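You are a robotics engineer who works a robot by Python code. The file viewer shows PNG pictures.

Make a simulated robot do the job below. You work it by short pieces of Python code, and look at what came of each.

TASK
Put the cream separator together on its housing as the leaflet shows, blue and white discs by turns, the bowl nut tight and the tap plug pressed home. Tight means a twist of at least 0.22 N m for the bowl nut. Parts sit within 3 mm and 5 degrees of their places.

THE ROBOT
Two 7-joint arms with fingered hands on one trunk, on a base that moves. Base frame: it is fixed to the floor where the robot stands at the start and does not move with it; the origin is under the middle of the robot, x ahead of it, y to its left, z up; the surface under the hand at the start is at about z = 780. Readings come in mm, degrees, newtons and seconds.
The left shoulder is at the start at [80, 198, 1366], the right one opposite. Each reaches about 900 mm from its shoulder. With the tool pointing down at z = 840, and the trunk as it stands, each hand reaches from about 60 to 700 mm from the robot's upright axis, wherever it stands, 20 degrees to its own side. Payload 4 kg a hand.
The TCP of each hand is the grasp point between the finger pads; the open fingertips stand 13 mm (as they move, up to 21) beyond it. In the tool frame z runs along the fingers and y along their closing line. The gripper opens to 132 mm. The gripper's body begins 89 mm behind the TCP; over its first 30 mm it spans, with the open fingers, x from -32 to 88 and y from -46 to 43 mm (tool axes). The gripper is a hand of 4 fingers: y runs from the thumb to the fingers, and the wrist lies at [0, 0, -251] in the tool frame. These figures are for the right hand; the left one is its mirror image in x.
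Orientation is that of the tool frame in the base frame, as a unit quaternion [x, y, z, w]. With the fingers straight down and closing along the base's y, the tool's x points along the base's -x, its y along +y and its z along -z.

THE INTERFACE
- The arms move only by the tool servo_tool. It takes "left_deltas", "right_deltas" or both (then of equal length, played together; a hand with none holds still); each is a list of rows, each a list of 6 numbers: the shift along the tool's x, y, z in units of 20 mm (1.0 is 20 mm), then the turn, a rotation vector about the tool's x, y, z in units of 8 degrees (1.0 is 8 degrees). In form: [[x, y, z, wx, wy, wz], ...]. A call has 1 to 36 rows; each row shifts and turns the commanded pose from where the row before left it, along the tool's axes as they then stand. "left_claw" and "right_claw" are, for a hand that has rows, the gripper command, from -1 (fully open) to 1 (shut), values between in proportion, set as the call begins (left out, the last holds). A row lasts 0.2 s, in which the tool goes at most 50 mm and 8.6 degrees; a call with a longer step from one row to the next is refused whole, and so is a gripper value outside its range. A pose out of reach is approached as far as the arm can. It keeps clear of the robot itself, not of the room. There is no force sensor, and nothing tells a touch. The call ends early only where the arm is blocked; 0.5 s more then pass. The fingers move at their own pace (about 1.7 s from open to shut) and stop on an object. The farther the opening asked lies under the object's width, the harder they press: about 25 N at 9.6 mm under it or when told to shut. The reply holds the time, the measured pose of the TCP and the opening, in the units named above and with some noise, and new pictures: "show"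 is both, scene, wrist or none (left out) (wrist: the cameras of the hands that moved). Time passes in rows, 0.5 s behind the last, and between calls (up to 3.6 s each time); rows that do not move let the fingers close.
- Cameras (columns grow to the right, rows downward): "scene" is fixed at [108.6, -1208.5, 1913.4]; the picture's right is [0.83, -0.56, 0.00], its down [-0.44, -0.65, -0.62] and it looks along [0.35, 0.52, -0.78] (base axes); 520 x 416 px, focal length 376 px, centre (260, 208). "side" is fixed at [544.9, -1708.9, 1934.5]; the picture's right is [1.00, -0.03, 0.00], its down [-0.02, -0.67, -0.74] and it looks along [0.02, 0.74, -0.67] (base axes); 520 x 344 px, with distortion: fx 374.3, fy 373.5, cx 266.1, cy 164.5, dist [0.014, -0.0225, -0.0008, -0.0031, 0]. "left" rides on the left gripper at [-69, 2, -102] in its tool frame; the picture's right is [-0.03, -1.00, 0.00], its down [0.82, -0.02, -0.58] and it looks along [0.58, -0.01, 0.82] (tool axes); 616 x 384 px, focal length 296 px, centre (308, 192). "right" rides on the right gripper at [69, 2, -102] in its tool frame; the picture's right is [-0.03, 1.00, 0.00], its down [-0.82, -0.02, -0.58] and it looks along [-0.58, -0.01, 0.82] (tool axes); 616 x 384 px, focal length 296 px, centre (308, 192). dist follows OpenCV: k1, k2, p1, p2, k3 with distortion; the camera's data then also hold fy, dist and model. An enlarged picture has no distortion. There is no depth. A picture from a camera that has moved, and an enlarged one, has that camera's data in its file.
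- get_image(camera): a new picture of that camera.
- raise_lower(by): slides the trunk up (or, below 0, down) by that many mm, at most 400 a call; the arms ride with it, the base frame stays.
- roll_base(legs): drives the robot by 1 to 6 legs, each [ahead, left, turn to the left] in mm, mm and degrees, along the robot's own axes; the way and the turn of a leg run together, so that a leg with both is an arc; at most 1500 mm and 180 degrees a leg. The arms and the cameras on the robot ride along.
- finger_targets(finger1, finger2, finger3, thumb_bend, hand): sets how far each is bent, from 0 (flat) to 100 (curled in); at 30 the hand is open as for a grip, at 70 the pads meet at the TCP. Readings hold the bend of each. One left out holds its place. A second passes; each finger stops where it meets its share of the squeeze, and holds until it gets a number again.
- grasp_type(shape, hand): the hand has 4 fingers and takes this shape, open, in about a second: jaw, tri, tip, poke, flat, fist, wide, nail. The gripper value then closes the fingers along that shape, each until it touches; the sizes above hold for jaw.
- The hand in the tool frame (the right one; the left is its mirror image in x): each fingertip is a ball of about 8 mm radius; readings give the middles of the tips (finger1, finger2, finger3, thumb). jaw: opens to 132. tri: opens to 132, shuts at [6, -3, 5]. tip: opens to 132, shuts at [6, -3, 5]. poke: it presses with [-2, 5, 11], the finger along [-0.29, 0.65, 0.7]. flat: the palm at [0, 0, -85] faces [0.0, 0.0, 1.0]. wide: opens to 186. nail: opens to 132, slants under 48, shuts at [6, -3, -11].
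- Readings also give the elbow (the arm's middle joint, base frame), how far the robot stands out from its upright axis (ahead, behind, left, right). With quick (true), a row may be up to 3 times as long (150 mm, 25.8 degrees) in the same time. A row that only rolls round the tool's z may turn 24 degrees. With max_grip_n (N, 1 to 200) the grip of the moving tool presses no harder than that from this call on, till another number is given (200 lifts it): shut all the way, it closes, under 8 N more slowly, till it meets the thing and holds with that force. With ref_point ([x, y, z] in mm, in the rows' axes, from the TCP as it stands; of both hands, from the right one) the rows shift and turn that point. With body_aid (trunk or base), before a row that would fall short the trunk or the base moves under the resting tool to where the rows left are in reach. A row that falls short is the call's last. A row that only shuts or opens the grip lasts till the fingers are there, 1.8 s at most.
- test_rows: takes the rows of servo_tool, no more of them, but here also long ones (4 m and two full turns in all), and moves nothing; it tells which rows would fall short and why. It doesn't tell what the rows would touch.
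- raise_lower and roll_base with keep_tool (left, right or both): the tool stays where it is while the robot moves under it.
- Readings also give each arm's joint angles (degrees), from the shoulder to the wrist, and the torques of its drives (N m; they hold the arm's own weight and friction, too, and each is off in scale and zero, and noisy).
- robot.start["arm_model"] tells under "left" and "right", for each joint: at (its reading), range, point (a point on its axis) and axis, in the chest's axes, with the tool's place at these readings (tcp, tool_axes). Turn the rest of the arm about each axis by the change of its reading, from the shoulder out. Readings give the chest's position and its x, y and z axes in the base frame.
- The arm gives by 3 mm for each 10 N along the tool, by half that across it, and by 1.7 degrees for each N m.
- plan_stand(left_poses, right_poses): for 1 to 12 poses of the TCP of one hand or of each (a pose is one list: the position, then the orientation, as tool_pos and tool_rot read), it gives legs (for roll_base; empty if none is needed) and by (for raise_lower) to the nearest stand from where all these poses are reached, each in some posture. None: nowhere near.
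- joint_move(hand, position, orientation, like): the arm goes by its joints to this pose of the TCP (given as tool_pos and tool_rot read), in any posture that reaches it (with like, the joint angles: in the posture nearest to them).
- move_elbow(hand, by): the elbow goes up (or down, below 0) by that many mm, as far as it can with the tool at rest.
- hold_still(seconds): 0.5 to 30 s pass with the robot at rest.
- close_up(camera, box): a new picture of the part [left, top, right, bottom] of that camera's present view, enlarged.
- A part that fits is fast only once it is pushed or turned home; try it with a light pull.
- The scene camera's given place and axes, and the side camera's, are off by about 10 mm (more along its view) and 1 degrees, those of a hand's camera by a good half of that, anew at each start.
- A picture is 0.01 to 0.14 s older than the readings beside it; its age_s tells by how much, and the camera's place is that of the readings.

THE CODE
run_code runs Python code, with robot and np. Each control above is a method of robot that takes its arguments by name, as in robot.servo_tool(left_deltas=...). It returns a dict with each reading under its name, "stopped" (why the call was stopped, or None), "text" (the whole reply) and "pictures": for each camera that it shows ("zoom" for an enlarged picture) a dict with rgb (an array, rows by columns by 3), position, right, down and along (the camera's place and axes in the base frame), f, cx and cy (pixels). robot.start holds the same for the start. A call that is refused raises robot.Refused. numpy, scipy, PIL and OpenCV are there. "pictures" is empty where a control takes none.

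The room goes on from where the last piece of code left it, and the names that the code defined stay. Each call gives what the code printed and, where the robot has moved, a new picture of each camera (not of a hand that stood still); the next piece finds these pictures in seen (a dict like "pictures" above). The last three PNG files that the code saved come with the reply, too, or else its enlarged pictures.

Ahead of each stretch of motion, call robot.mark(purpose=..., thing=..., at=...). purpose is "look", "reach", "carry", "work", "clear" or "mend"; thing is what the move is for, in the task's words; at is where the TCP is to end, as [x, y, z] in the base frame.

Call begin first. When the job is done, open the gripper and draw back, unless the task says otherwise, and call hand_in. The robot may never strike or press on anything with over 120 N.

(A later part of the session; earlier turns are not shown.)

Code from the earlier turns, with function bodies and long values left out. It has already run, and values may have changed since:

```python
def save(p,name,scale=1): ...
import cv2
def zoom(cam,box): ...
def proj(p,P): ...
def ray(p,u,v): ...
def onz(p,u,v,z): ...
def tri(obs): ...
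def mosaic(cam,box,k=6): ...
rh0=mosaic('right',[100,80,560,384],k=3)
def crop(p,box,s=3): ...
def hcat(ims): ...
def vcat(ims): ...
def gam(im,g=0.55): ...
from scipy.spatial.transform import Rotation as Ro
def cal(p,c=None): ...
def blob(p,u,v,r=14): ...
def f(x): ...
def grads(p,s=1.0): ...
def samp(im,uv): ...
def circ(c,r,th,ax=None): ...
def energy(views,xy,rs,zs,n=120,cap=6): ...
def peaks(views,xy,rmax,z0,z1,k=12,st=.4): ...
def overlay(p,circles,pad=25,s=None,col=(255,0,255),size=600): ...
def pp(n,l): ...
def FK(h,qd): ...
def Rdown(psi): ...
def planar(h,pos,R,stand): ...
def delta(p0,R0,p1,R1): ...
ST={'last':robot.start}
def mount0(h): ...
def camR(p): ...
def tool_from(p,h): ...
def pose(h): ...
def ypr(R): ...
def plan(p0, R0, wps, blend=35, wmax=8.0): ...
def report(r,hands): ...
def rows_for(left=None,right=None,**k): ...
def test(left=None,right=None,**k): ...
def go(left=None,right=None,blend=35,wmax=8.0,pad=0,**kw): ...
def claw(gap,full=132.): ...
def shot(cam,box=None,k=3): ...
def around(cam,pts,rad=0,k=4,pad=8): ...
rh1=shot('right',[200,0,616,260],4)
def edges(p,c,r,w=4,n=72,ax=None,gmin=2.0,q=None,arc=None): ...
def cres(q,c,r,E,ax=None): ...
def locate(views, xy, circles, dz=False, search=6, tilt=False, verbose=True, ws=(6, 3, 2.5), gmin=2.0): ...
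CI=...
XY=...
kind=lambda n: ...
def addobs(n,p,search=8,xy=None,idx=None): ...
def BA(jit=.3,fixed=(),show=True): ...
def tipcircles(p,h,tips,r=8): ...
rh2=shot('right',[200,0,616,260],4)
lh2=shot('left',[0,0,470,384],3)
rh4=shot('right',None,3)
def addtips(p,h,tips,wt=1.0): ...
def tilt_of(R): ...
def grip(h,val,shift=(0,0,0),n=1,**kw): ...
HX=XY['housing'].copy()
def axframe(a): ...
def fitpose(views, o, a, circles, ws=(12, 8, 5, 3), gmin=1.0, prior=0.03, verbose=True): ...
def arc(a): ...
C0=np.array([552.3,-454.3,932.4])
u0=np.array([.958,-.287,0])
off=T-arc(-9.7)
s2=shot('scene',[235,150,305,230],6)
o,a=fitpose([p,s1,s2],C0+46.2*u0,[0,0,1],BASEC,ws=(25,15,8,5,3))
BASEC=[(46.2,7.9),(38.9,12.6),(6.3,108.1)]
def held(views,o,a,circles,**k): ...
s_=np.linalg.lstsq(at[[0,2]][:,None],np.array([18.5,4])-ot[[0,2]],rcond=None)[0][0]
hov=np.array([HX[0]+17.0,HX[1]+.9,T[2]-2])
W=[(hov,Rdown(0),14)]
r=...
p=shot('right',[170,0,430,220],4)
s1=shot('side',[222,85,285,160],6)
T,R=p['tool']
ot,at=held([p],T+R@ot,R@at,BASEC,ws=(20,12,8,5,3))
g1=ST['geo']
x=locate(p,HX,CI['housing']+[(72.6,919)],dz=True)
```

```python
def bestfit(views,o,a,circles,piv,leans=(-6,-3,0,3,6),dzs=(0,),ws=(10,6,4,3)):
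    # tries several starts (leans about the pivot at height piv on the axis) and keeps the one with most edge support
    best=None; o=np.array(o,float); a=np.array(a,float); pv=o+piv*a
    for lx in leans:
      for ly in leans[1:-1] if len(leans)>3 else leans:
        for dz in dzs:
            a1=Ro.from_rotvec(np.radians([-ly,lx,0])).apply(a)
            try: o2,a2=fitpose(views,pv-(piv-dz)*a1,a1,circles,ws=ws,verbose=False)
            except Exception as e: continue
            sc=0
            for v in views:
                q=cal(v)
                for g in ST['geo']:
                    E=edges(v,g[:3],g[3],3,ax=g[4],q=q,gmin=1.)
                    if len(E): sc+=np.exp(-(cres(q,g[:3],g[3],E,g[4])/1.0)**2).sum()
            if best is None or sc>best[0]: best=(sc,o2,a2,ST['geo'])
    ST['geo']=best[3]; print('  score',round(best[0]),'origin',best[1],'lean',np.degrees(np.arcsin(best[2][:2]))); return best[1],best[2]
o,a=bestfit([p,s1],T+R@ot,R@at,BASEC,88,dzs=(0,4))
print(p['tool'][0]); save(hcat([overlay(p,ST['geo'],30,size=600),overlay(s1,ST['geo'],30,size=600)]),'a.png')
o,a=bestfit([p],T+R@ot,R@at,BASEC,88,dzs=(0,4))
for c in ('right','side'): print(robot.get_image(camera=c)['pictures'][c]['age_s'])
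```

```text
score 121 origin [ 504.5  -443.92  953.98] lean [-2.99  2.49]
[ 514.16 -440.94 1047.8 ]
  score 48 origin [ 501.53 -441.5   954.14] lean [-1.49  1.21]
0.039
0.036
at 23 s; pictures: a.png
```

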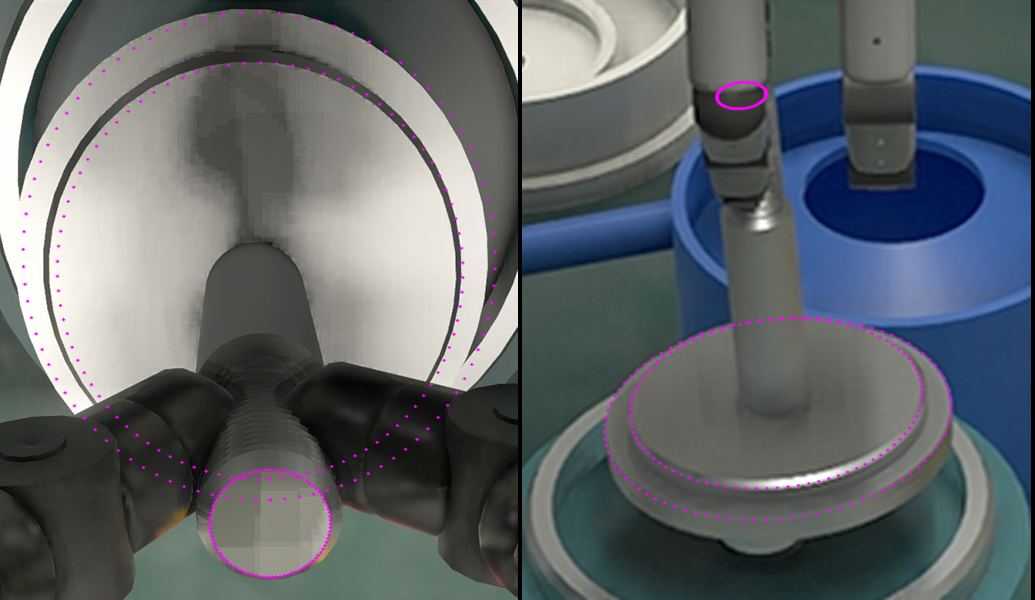

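```python
def search3(views,c,circles,rng=(10,10,10),st=1.,a=(0,0,1),n=60,sg=2.0):
    A=axframe(a); th=np.linspace(0,2*np.pi,n,endpoint=False)
    D=np.stack(np.meshgrid(*[np.arange(-k,k+.01,st) if k else [0.] for k in rng]),-1).reshape(-1,3); E=0
    for v in views:
        q=cal(v); gx,gy=grads(v,sg)
        for r_,h_ in circles:
            def pr(t): return proj(q,(circ(np.array(c)+A[:,2]*h_,r_,t,A)[None]+D[:,None]).reshape(-1,3)).reshape(-1,n,2)
            uv=pr(th); t=pr(th+1e-3)-uv; t/=np.linalg.norm(t,axis=-1,keepdims=True)
            GX=samp(gx,uv);GY=samp(gy,uv); gg=np.maximum(np.linalg.norm(GX*t[...,1:2]-GY*t[...,0:1],axis=-1)-3*np.linalg.norm(GX*t[...,0:1]+GY*t[...,1:2],axis=-1),0)
            E=E+(gg/(gg+2)).mean(1)
    i=np.argmax(E); return np.array(c)+D[i],E[i]
for vs in ([p],[s1],[p,s1]):
    c,e=search3(vs,(500,-442,958),BASEC[:2],(12,12,14)); print(c,e)
o,a=fitpose([p,s1],c,[0,0,1],BASEC[:2],ws=(5,4,3)); g=ST['geo']
o2,a2=fitpose([p],(499,-439,1062),[0,0,1],[(6.3,0)],ws=(12,6,3))
save(hcat([overlay(p,g+ST['geo'],30,size=600),overlay(s1,g+ST['geo'],30,size=600)]),'a.png')
```

```text
[ 503. -446.  956.] 0.8820617212515589
[ 506. -452.  959.] 0.9018311048910412
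[ 503. -446.  956.] 1.6584714555500333
  origin [ 503.6  -445.8   956.42] axis lean deg [-1.    3.98] n 174 med 0.57
  origin [ 498.8  -439.22 1061.98] axis lean deg [-2.19  3.03] n 64 med 0.24
at 23 s; pictures: a.png
```

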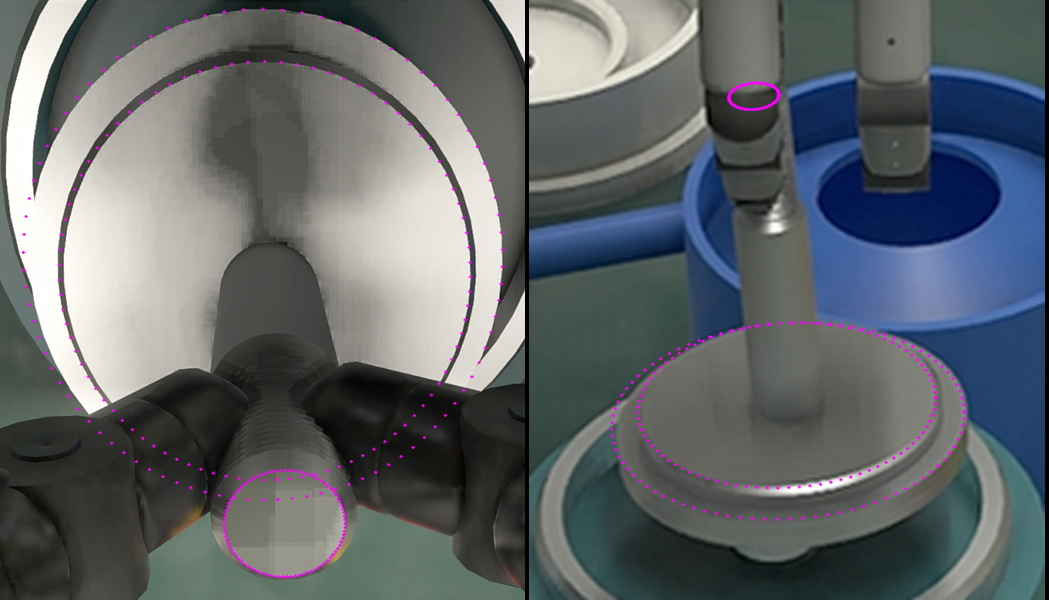

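```python
def meas_base():
    p=shot('right',[170,0,430,220],4); T,R=p['tool']
    c,e=search3([p],T+R@np.array([16,0,92]),BASEC[:2],(12,12,6))
    t,_=fitpose([p],T+R@np.array([16,1.5,-14]),[0,0,1],[(6.3,0)],ws=(14,6,3),verbose=False)
    a=(t-c)/np.linalg.norm(t-c); o,a=fitpose([p],c,a,BASEC,ws=(6,4,3)); g=ST['geo']
    x=locate(p,HX,CI['housing']+[(72.6,919)],dz=True); ST['geo']=g+ST['geo']
    print('offset from spindle',o-[x[0],x[1],946.5+x[2]],'in tool',R.T@(o-T)); return p,o,a,x
r=robot.hold_still(seconds=1.5); p,o,a,x=meas_base(); print(r['right_fingertips'])
save(overlay(p,ST['geo'],30,size=600),'a.png')
```

```text
origin [ 503.92 -444.82  956.23] axis lean deg [-2.43  2.99] n 83 med 0.65
  fit [497.2, -441.07, 0.32, -0.0, 0.0] n 67 med px 0.23
offset from spindle [ 6.72 -3.74  9.41] in tool [10.6  -4.09 91.59]
[[18.7, 10.5, 2.9], [-18.0, 4.8, 2.6], [-18.8, -4.3, 2.7], [18.0, -8.2, 3.9]]
at 25 s; pictures: scene, side, a.png
```

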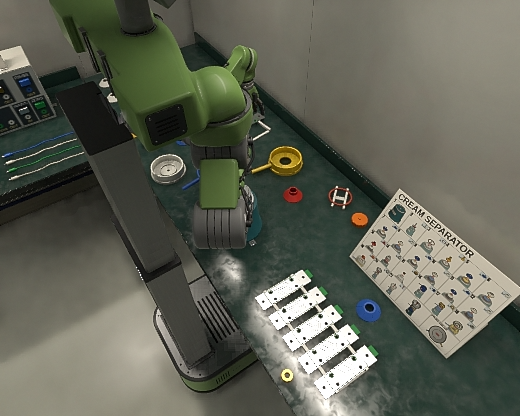

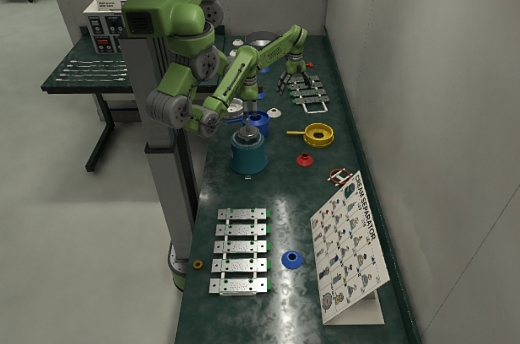

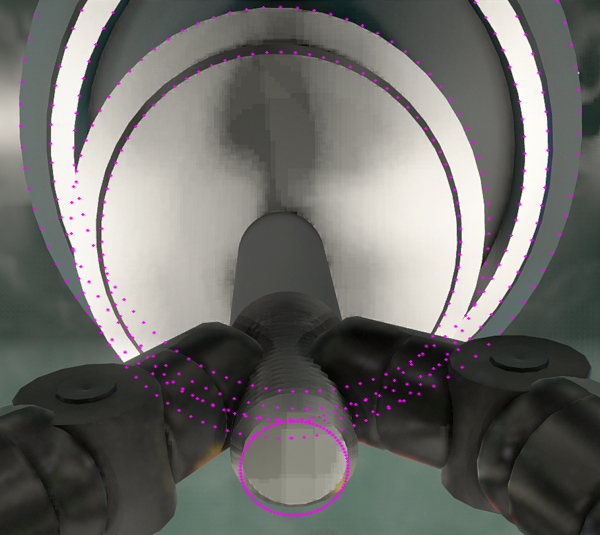

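```python
def refine(views,c,circles,a=(0,0,1),rng=(10,10,6)):
    c,e=search3(views,c,circles,rng,1.,a); c,e=search3(views,c,circles,[min(k,1.2) for k in rng],.2,a,sg=1.0); return c,e
def meas_base(guess=(12,-3,92)):
    p=shot('right',[170,0,430,220],4); T,R=p['tool']
    t,e1=refine([p],T+R@np.array([16,1.5,-15]),[(6.3,0)],-R[:,2],(5,5,8))
    c=T+R@np.array(guess,float)
    for i in range(2):
        a=(t-c)/np.linalg.norm(t-c); c,e2=refine([p],c,BASEC[:2],a,(8,8,5))
    print('len',np.linalg.norm(t-c),e1,e2)
    o,a=fitpose([p],c,(t-c)/np.linalg.norm(t-c),BASEC,ws=(3,2.5)); g=ST['geo']
    x=locate(p,HX,CI['housing']+[(72.6,919)],dz=True); ST['geo']=g+ST['geo']
    print('offset from spindle',o-[x[0],x[1],946.5+x[2]],'in tool',R.T@(o-T)); return p,o,a,x
p,o,a,x=meas_base()
s1=shot('side',[222,85,285,160],6)
save(hcat([overlay(p,ST['geo'],30,size=700),overlay(s1,ST['geo'],30,size=600)]),'a.png')
```

```text
len 117.0421114409766 0.4541151536107487 1.0236270929373346
  origin [ 504.34 -445.37  954.23] axis lean deg [-5.11  3.03] n 102 med 0.42
  fit [497.21, -441.07, 0.33, -0.0, 0.0] n 67 med px 0.23
offset from spindle [ 7.14 -4.3   7.4 ] in tool [10.18 -4.65 93.59]
at 25 s; pictures: a.png
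```

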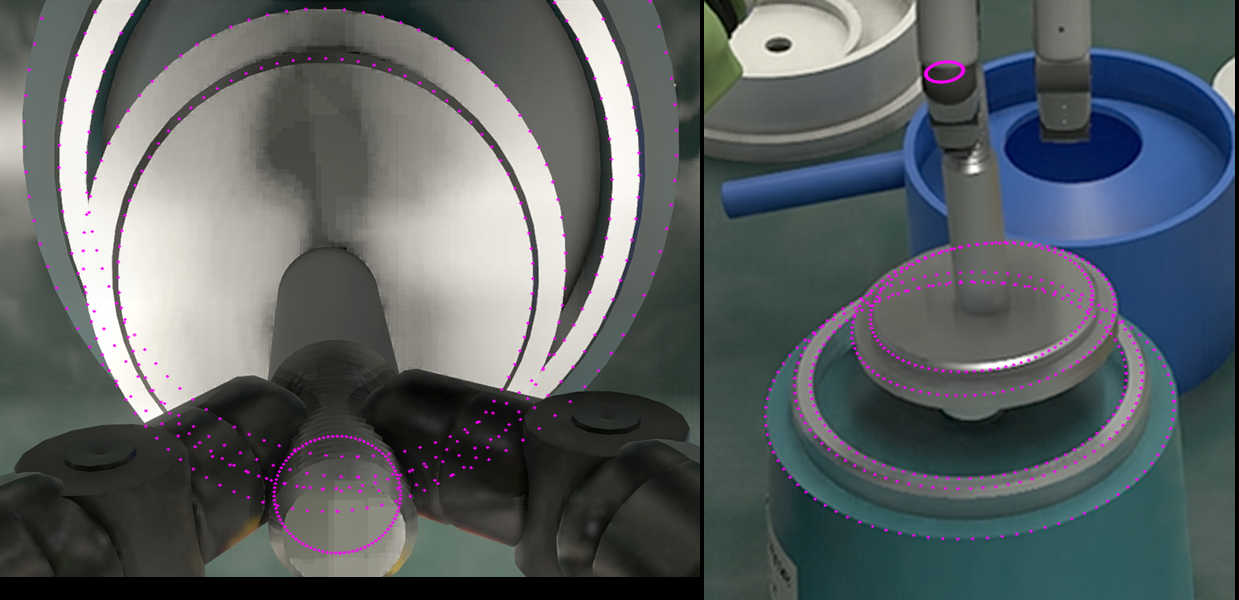

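```python
T,R=p['tool']; q=cal(p)
t0=onz(q,*proj(q,[498.8,-439.2,1062])[0],1062)
t,_=fitpose([p],t0,a,[(6.3,0)],ws=(7,4,3),prior=.3); gt=ST['geo']
c=o
for i in range(2):
    a=(t-c)/np.linalg.norm(t-c); c,e2=refine([p],c,[(46.2,7.9),(38.9,12.6),(40.4,11.2)],a,(4,4,4))
print(c,e2,np.linalg.norm(t-c),np.degrees(np.arcsin(a[:2])))
o,a=fitpose([p],c,(t-c)/np.linalg.norm(t-c),BASEC+[(40.4,11.2)],ws=(3,2.5)); g=ST['geo']
print('offset from spindle',o-[x[0],x[1],946.5+x[2]])
save(hcat([overlay(p,g,30,size=800),overlay(s1,g,30,size=600)]),'a.png')
```

```text
origin [ 499.17 -439.16 1061.95] axis lean deg [-2.55  3.18] n 65 med 0.25
[ 504.34 -445.37  954.43] 1.7257460660809194 107.82767760420155 [-2.75  3.3 ]
  origin [ 504.38 -445.4   954.07] axis lean deg [-2.74  3.31] n 196 med 0.41
offset from spindle [ 7.18 -4.32  7.24]
at 25 s; pictures: a.png
```

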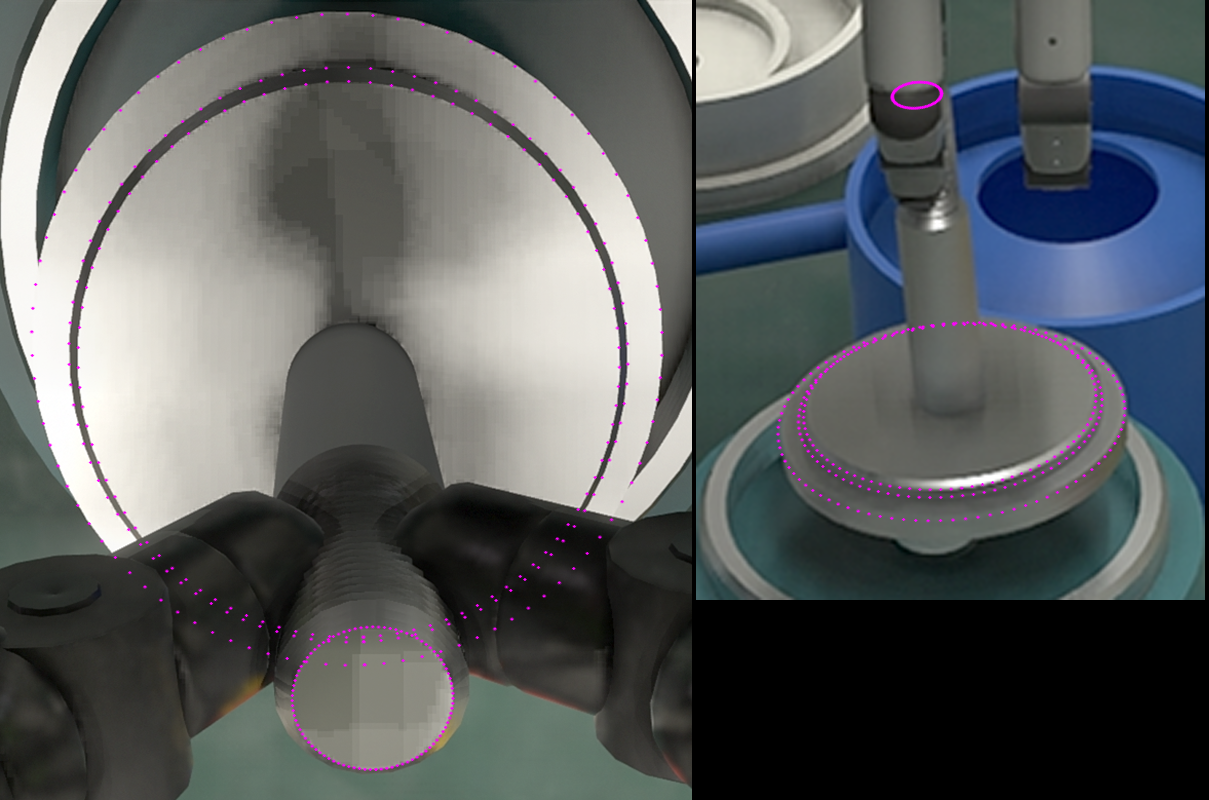

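```python
def align(T,R,o,a,target,yaw=0):
    a=np.array(a)/np.linalg.norm(a); v=np.cross(a,[0,0,1]); n=np.linalg.norm(v)
    Q=Ro.from_rotvec(v/n*np.arctan2(n,a[2])).as_matrix() if n>1e-9 else np.eye(3)
    Q=Ro.from_euler('z',yaw,degrees=True).as_matrix()@Q
    return np.array(target)+Q@(T-o),Q@R
ot=R.T@(o-T); at=R.T@a
T2,R2=align(T,R,o,a,[x[0],x[1],946.5+x[2]+4]); print(T2,np.round(ypr(R2),2))
W=[(T2,R2,1.2)]
if test(right=W,wmax=1.2): r=go(right=W,wmax=1.2,pad=1)
BC=BASEC+[(40.4,11.2)]
def meas_base(ot,at,rng=(6,6,3)):
    p=shot('right',[170,0,430,220],4); T,R=p['tool']; c=T+R@ot; a=R@at
    t,_=fitpose([p],c+108.1*a,a,[(6.3,0)],ws=(7,4,3),prior=.3,verbose=False)
    for i in range(2):
        a=(t-c)/np.linalg.norm(t-c); c,e2=refine([p],c,[BC[0],BC[1],BC[3]],a,rng)
    o,a=fitpose([p],c,(t-c)/np.linalg.norm(t-c),BC,ws=(3,2.5)); g=ST['geo']
    x=locate(p,HX,CI['housing']+[(72.6,919)],dz=True); ST['geo']=g+ST['geo']
    print('offset from spindle',o-[x[0],x[1],946.5+x[2]],'in tool',R.T@(o-T)); return p,o,a,x,R.T@(o-T),R.T@a
p,o,a,x,ot,at=meas_base(ot,at)
save(overlay(p,ST['geo'],30,size=700),'a.png')
```

```text
[ 511.76 -441.96 1044.11] [ 0.18 -2.71  3.42]
6 rows: every row is in reach
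right t 26.2 pos [ 513.51 -441.42 1043.84] yaw/tx/ty [0.31, -2.44, 3.43] read [513.7, -442.0, 1045.4] gap 6.9 q [-52, -53, 82, 90, 112, 162, 72] cz 1410.0
  origin [ 500.46 -441.34  950.55] axis lean deg [-0.87  0.54] n 208 med 0.41
  fit [499.37, -440.55, -0.18, -0.0, -0.0] n 70 med px 0.14
offset from spindle [ 1.09 -0.79  4.23] in tool [ 9.09 -5.48 93.6 ]
at 26 s; pictures: scene, right, side, a.png
```

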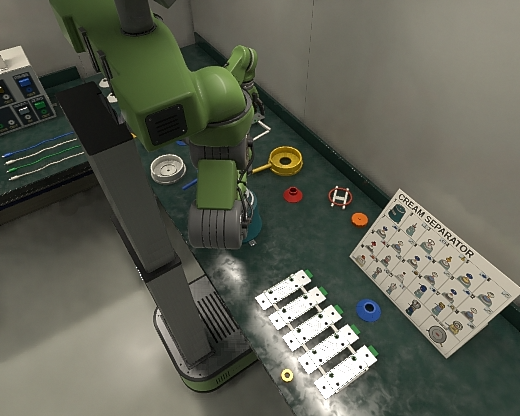

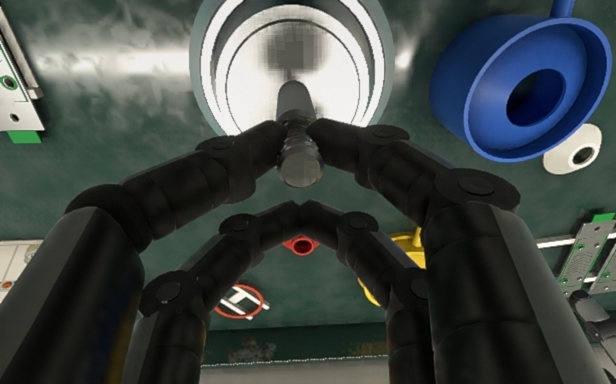

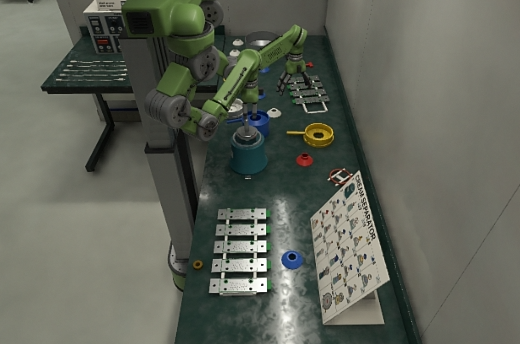

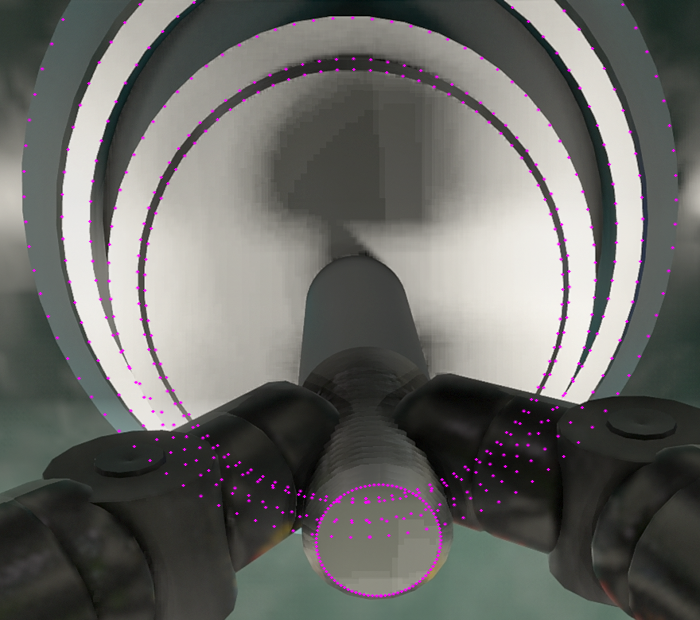

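```python
T,R=p['tool']; d=np.array([x[0],x[1],0])-o*[1,1,0]
r=go(right=[(T+d+[0,0,-1.5],R,2,0),(T+d+[0,0,-12],R,3)],pad=1)
p,o,a,x,ot,at=meas_base(ot,at,(4,4,8)); print(r['right_joint torques'])
save(overlay(p,ST['geo'],30,size=500),'a.png')
```

```text
right t 27.6 pos [ 512.7  -440.53 1032.33] yaw/tx/ty [0.2, -2.44, 3.44] read [511.4, -440.2, 1033.0] gap 6.9 q [-53, -52, 79, 90, 117, 156, 77] cz 1413.0
  origin [ 499.62 -440.61  939.04] axis lean deg [-0.8   0.68] n 215 med 0.48
  fit [499.25, -440.91, 0.7, -0.0, -0.0] n 72 med px 0.23
offset from spindle [ 0.37  0.29 -8.16] in tool [ 9.12 -5.69 93.59]
[-0.43, 3.75, 11.9, 7.67, 0.28, 0.33, 0.08]
at 28 s; pictures: scene, right, side, a.png
```

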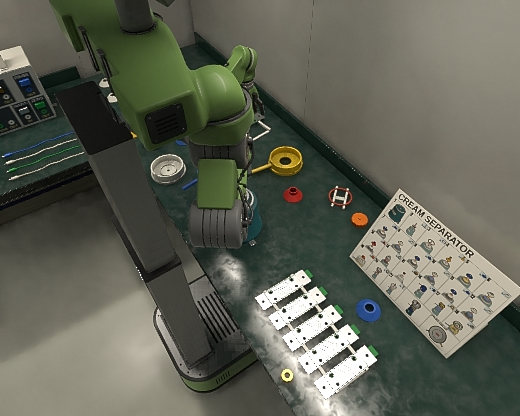

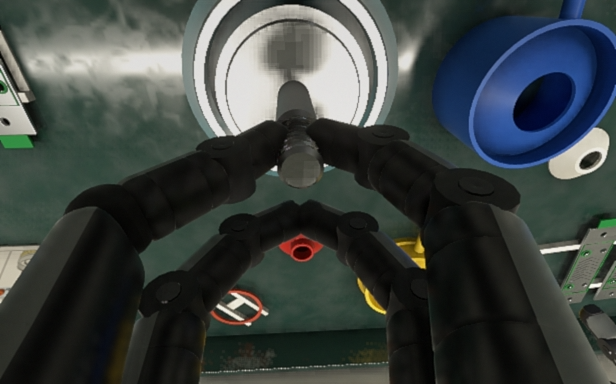

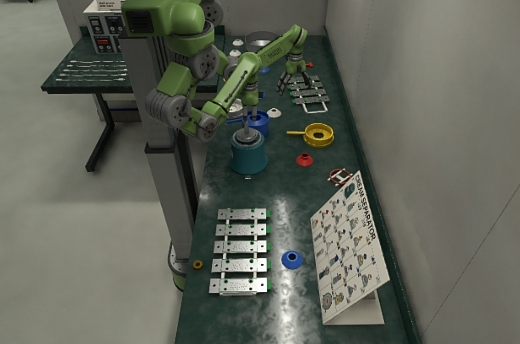

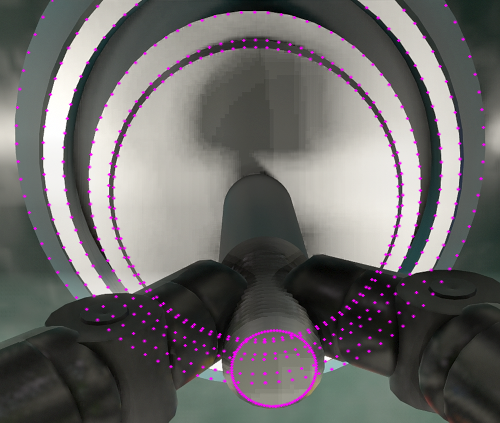

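```python
T,R=p['tool']
r=go(right=[(T+[.85,-1.3,-12],R,4,0),(T+[.85,-1.3,-19.5],R,2.5)],pad=1)
p,o,a,x,ot,at=meas_base(ot+[0,0,-1.5],at,(4,4,5)); print(r['right_joint torques'],r['right_fingertips'])
save(overlay(p,ST['geo'],30,size=500),'a.png')
```

```text
right t 29.2 pos [ 513.1  -442.32 1015.34] yaw/tx/ty [0.3, -2.44, 3.55] read [512.5, -441.5, 1016.0] gap 7.0 q [-52, -49, 73, 92, 120, 153, 79] cz 1413.1
  origin [ 499.   -441.95  921.95] axis lean deg [-2.09  0.18] n 141 med 0.58
  fit [498.26, -441.54, 0.45, -0.0, 0.0] n 75 med px 0.24
offset from spindle [  0.74  -0.4  -25.01] in tool [10.13 -5.39 93.76]
[-0.04, 2.37, 10.09, 6.39, 0.16, 0.2, 0.04] [[18.7, 10.5, 2.9], [-18.0, 4.8, 2.6], [-18.8, -4.3, 2.7], [19.3, -9.5, 3.8]]
at 29 s; pictures: scene, right, side, a.png
```

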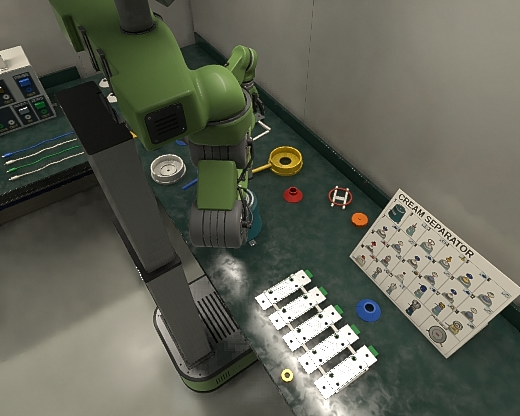

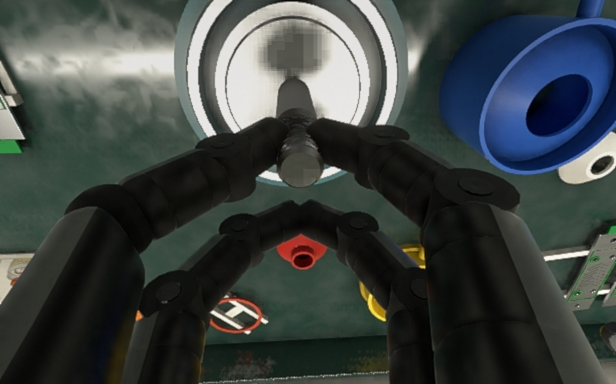

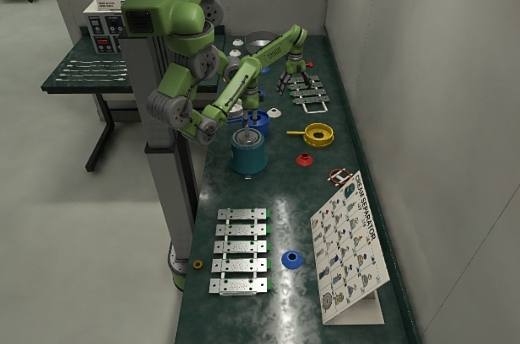

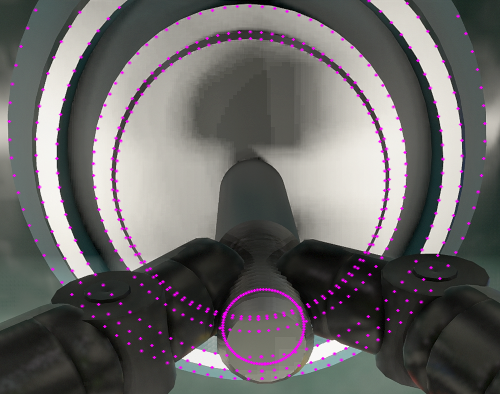

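```python
robot.mark(purpose='clear',thing='bowl base',at=[560.,-450.,1015.])
r=robot.grasp_type(shape='jaw',hand='right'); report(r,['right']); print(r['right_fingertips'])
q=cal(rh1)
e=[onz(q,u/.8,v/.8,789) for u,v in ((403,592),(560,757),(499,526),(652,706))]; print(np.array(e))
d=(e[1]-e[0])+(e[3]-e[2]); print('rails dir',np.degrees(np.arctan2(d[1],d[0])))
pp('ring',peaks([rh2,lh2,rh4,rh0],XY['ring'],50,783,800,8,.2))
p=shot('right',[170,0,430,220],4); T,R=p['tool']
x=locate(p,HX,CI['housing']+[(72.6,919)],dz=True); g=ST['geo']
o,a=fitpose([p],[x[0],x[1],921.5+x[2]],[0,0,1],BC,ws=(10,6,3)); print(o-x[:3])
save(hcat([overlay(p,g+ST['geo'],30,size=600),overlay(rh2,[(*XY['ring'],792.9,46.2),(*XY['ring'],788.9,46.2)],30,size=600)]),'a.png')
```

```text
right t 30.1 pos [ 513.48 -441.54 1012.3 ] yaw/tx/ty [0.24, -2.56, 3.47] read [512.9, -442.1, 1013.6] gap 120.0 q [-52, -49, 73, 92, 120, 153, 80] cz 1413.0
[[19.0, 66.9, 6.7], [-18.5, 66.7, 8.1], [-18.4, -67.2, 6.9], [18.7, -70.7, 5.8]]
[[ 870.12 -610.84  789.  ]
 [ 956.29 -543.62  789.  ]
 [ 842.63 -576.57  789.  ]
 [ 928.72 -508.89  789.  ]]
rails dir 38.06287924811917
ring [(46.6, 792.6, 0.6), (39.8, 792.0, 0.52), (40.4, 793.4, 0.51), (43.8, 789.8, 0.48), (41.6, 788.2, 0.41), (43.4, 786.6, 0.4), (34.2, 784.2, 0.21), (39.2, 783.2, 0.2)]
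  fit [498.66, -440.66, -0.08, 0.0, -0.0] n 108 med px 0.25
  origin [ 499.   -440.95  921.66] axis lean deg [-0.01 -0.03] n 240 med 0.45
[  0.34  -0.3  921.74]
at 30 s; pictures: scene, right, side, a.png
```

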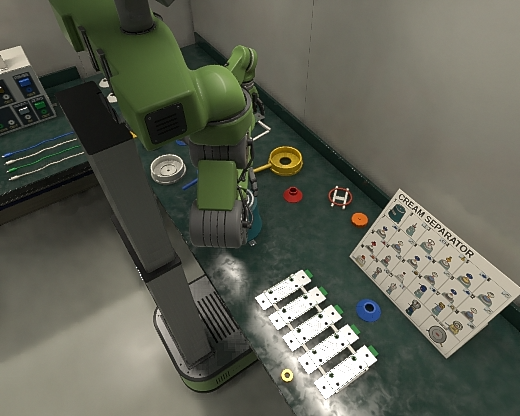

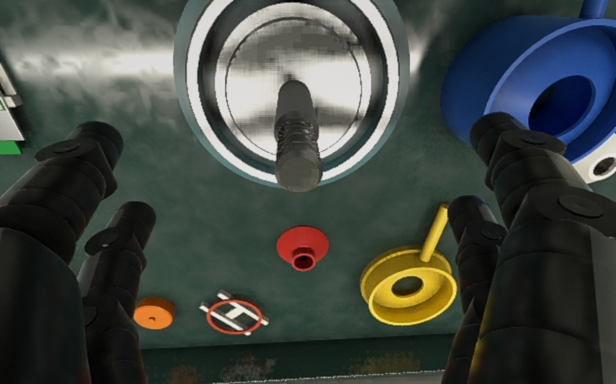

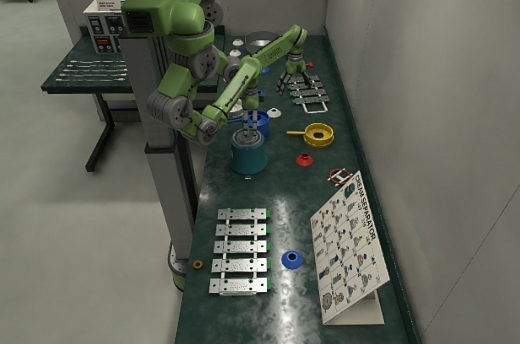

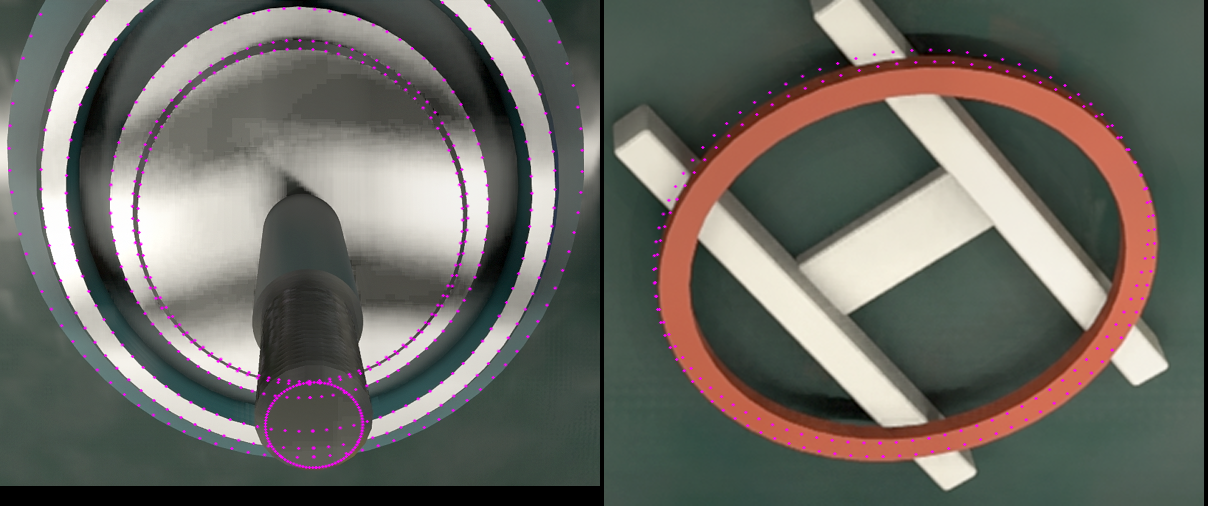

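```python
T,R=pose('right'); G=np.array([*XY['ring'],801.3])
W=[(T+[70,-5,8],Rdown(3),35,40),(G+[-60,10,110],Rdown(30),45,60),(G+[0,0,35],Rdown(38),30)]
ok=test(right=W+[(G,Rdown(38),10)])
```

```text
17 rows: right hand would fall short: row 16, 17 (row 16: the arm is stretched; short by 3.0 mm and 0.0 degrees; the last pose is in reach with the trunk moved by -150.0 mm; with body_aid the robot looks for a place from which the rows are in reach)
at 30 s; pictures: scene, side
```

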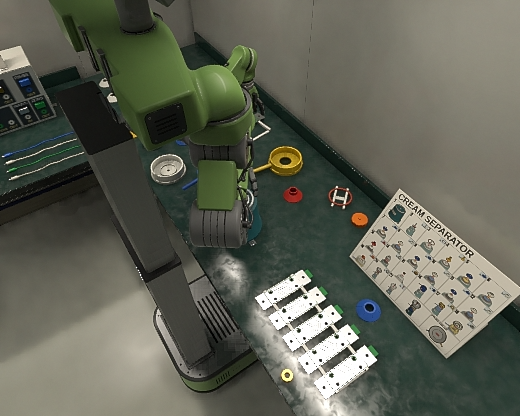

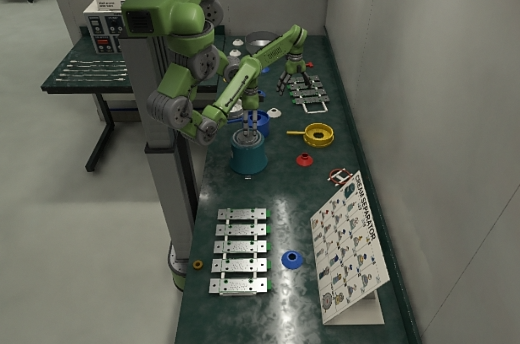

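```python
W=[(T+[70,-5,8],Rdown(3),35,40),(G+[0,0,85],Rdown(38),45)]
if test(right=W):
    robot.mark(purpose='reach',thing='rubber ring',at=[float(v) for v in G])
    r=go(right=W,right_claw=claw(110))
    r=robot.raise_lower(by=-55); report(r,['right']); print(r['right_fingertips'])
p=shot('right',[130,0,490,260],3); x=locate(p,XY['ring'],CI['ring'],dz=True); T,R=p['tool']; print('ring in tool',R.T@(np.array([x[0],x[1],792.9+x[2]])-T))
save(overlay(p,ST['geo']+tipcircles(p,'right',r['right_fingertips']),30,size=700),'a.png')
```

```text
12 rows: every row is in reach
right t 33.2 pos [ 898.89 -560.86  885.7 ] yaw/tx/ty [38.23, -0.42, 0.01] read [899.1, -561.6, 886.6] gap 108.7 q [-11, 32, 25, 27, 149, 101, 31] cz 1414.9
right t 34.5 pos [ 900.84 -560.71  831.08] yaw/tx/ty [38.1, -0.22, -0.01] read [898.5, -560.6, 832.5] gap 108.7 q [-11, 32, 25, 26, 149, 100, 32] cz 1360.5
[[17.4, 63.2, 4.6], [-17.9, 62.3, 5.0], [-17.9, -64.0, 4.7], [18.8, -62.9, 4.9]]
  fit [901.12, -558.87, 0.39, -0.0, -0.0] n 140 med px 0.52
ring in tool [-1.47  1.19 37.79]
at 34 s; pictures: scene, right, left, side, a.png
```

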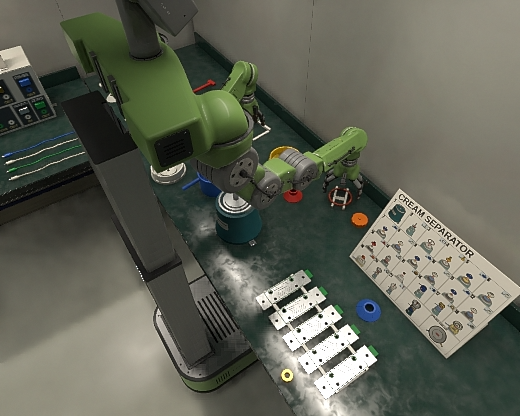

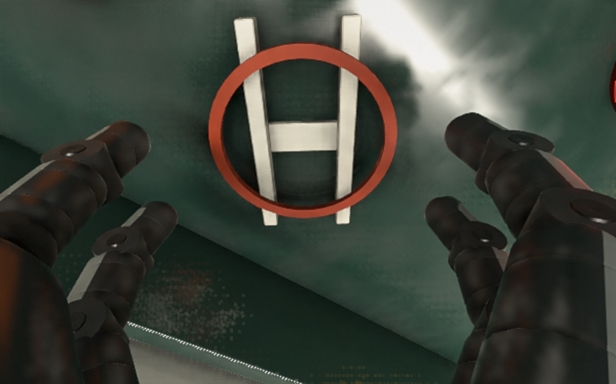

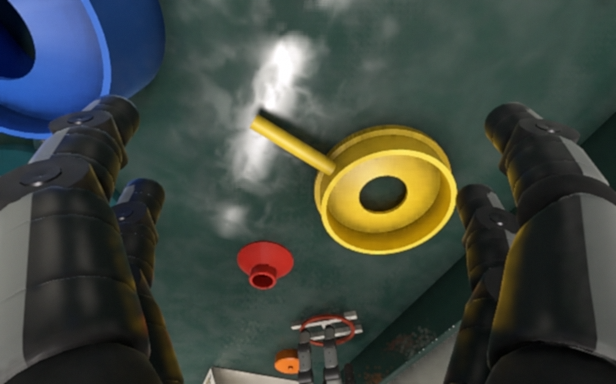

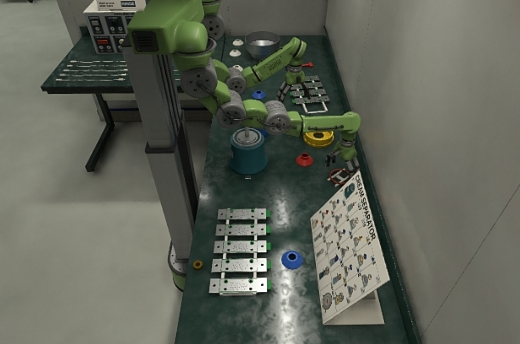

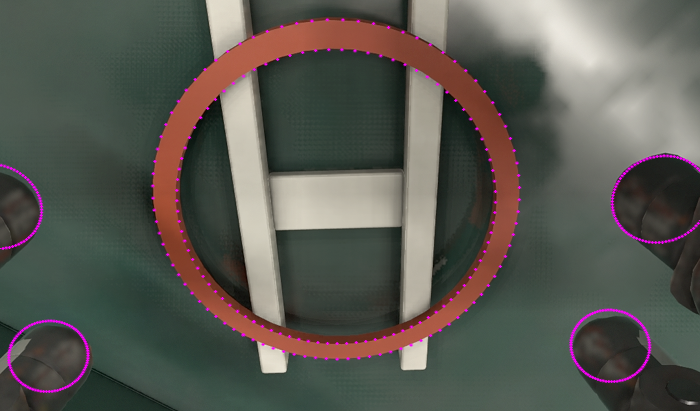

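```python
G=np.array([x[0],x[1],792.9+x[2]+7.0])
r=go(right=[(G,Rdown(38),10)])
r=grip('right',1.0,n=1,max_grip_n=10)
r=robot.hold_still(seconds=.5); print(r['t'],r['right_finger_gap'],r['right_fingertips'])
p=shot('right',[130,0,490,280],3); T,R=p['tool']
RINGC=[(40.3,4),(46.2,4)]
ot,at=held([p],[x[0],x[1],788.9+x[2]],[0,0,1],RINGC,ws=(10,6,3))
save(overlay(p,ST['geo']+tipcircles(p,'right',r['right_fingertips']),30,size=800),'a.png')
```

```text
right t 35.7 pos [ 898.67 -557.87  801.57] yaw/tx/ty [38.09, 0.24, 0.19] read [900.3, -558.6, 801.5] gap 108.7 q [-12, 36, 17, 24, 152, 93, 35] cz 1360.5
right t 37.8 pos [ 900.51 -556.55  806.08] yaw/tx/ty [38.13, 0.5, 0.12] read [902.1, -557.5, 805.4] gap 68.8 q [-12, 36, 18, 25, 152, 93, 35] cz 1360.3
  tips [[18.8, 41.5, 4.6], [-18.2, 39.6, 5.2], [-17.4, -43.0, 5.4], [19.4, -43.5, 6.0]] [50.0, 51.0, 49.0, 48.0]
38.3 67.0 [[18.8, 41.5, 4.6], [-18.2, 39.6, 5.2], [-17.4, -43.0, 5.4], [18.4, -41.3, 5.6]]
  origin [ 900.24 -559.17  790.47] axis lean deg [-0.36 -0.05] n 108 med 0.56
  in tool [ 1.98 -1.87 15.52] axis [-0.17 -0.02]
at 38 s; pictures: scene, right, side, a.png
```

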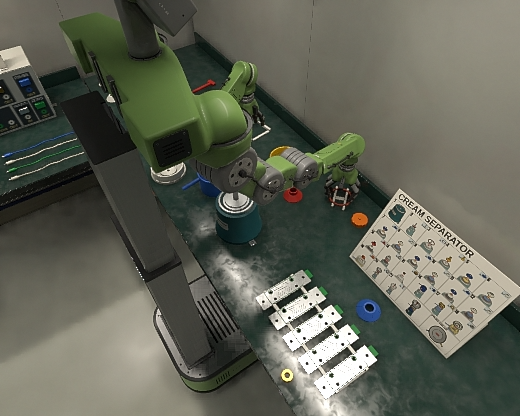

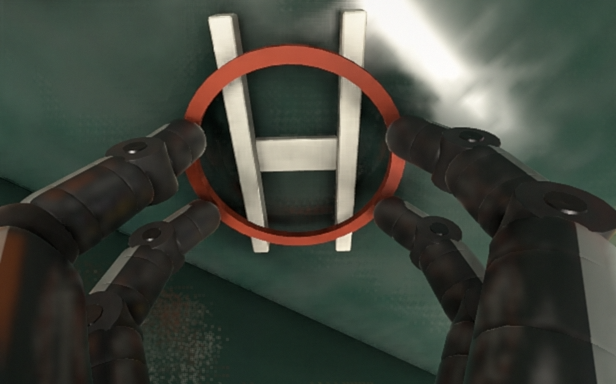

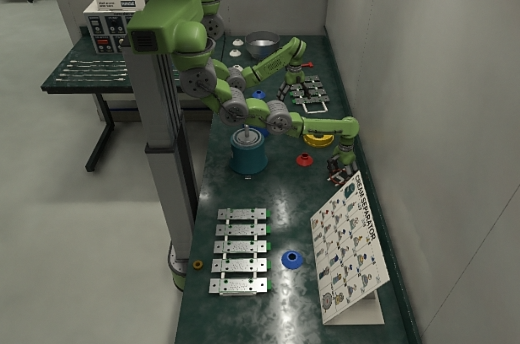

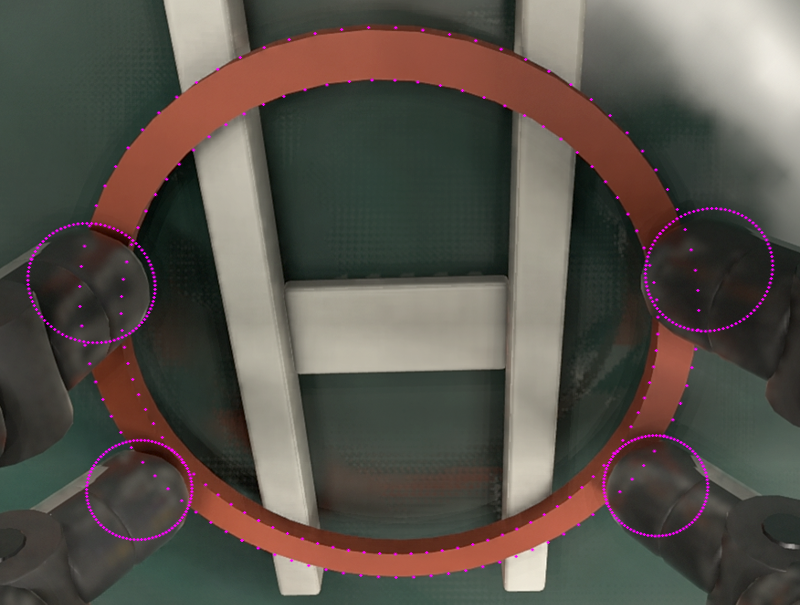

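```python
T,R=pose('right'); tp=[T+R@np.array(t) for t in r['right_fingertips']]
pl=around('left',tp,22,6); ps=around('scene',tp,25,6)
pz=shot('right',[100,95,230,240],6); pz2=shot('right',[360,95,500,250],6)
def up(im,s): return cv2.resize(im,None,fx=s,fy=s,interpolation=cv2.INTER_CUBIC)
save(gam(hcat([up(pl['rgb'][::-1,::-1],2),up(ps['rgb'],3)]),.55),'a.png'); save(gam(hcat([pz['rgb'],pz2['rgb']]),.5),'b.png')
print(r['right_joint torques'])
```

```text
[0.06, 14.06, 9.68, 5.19, -0.4, -0.16, 0.09]
at 38 s; pictures: a.png, b.png
```

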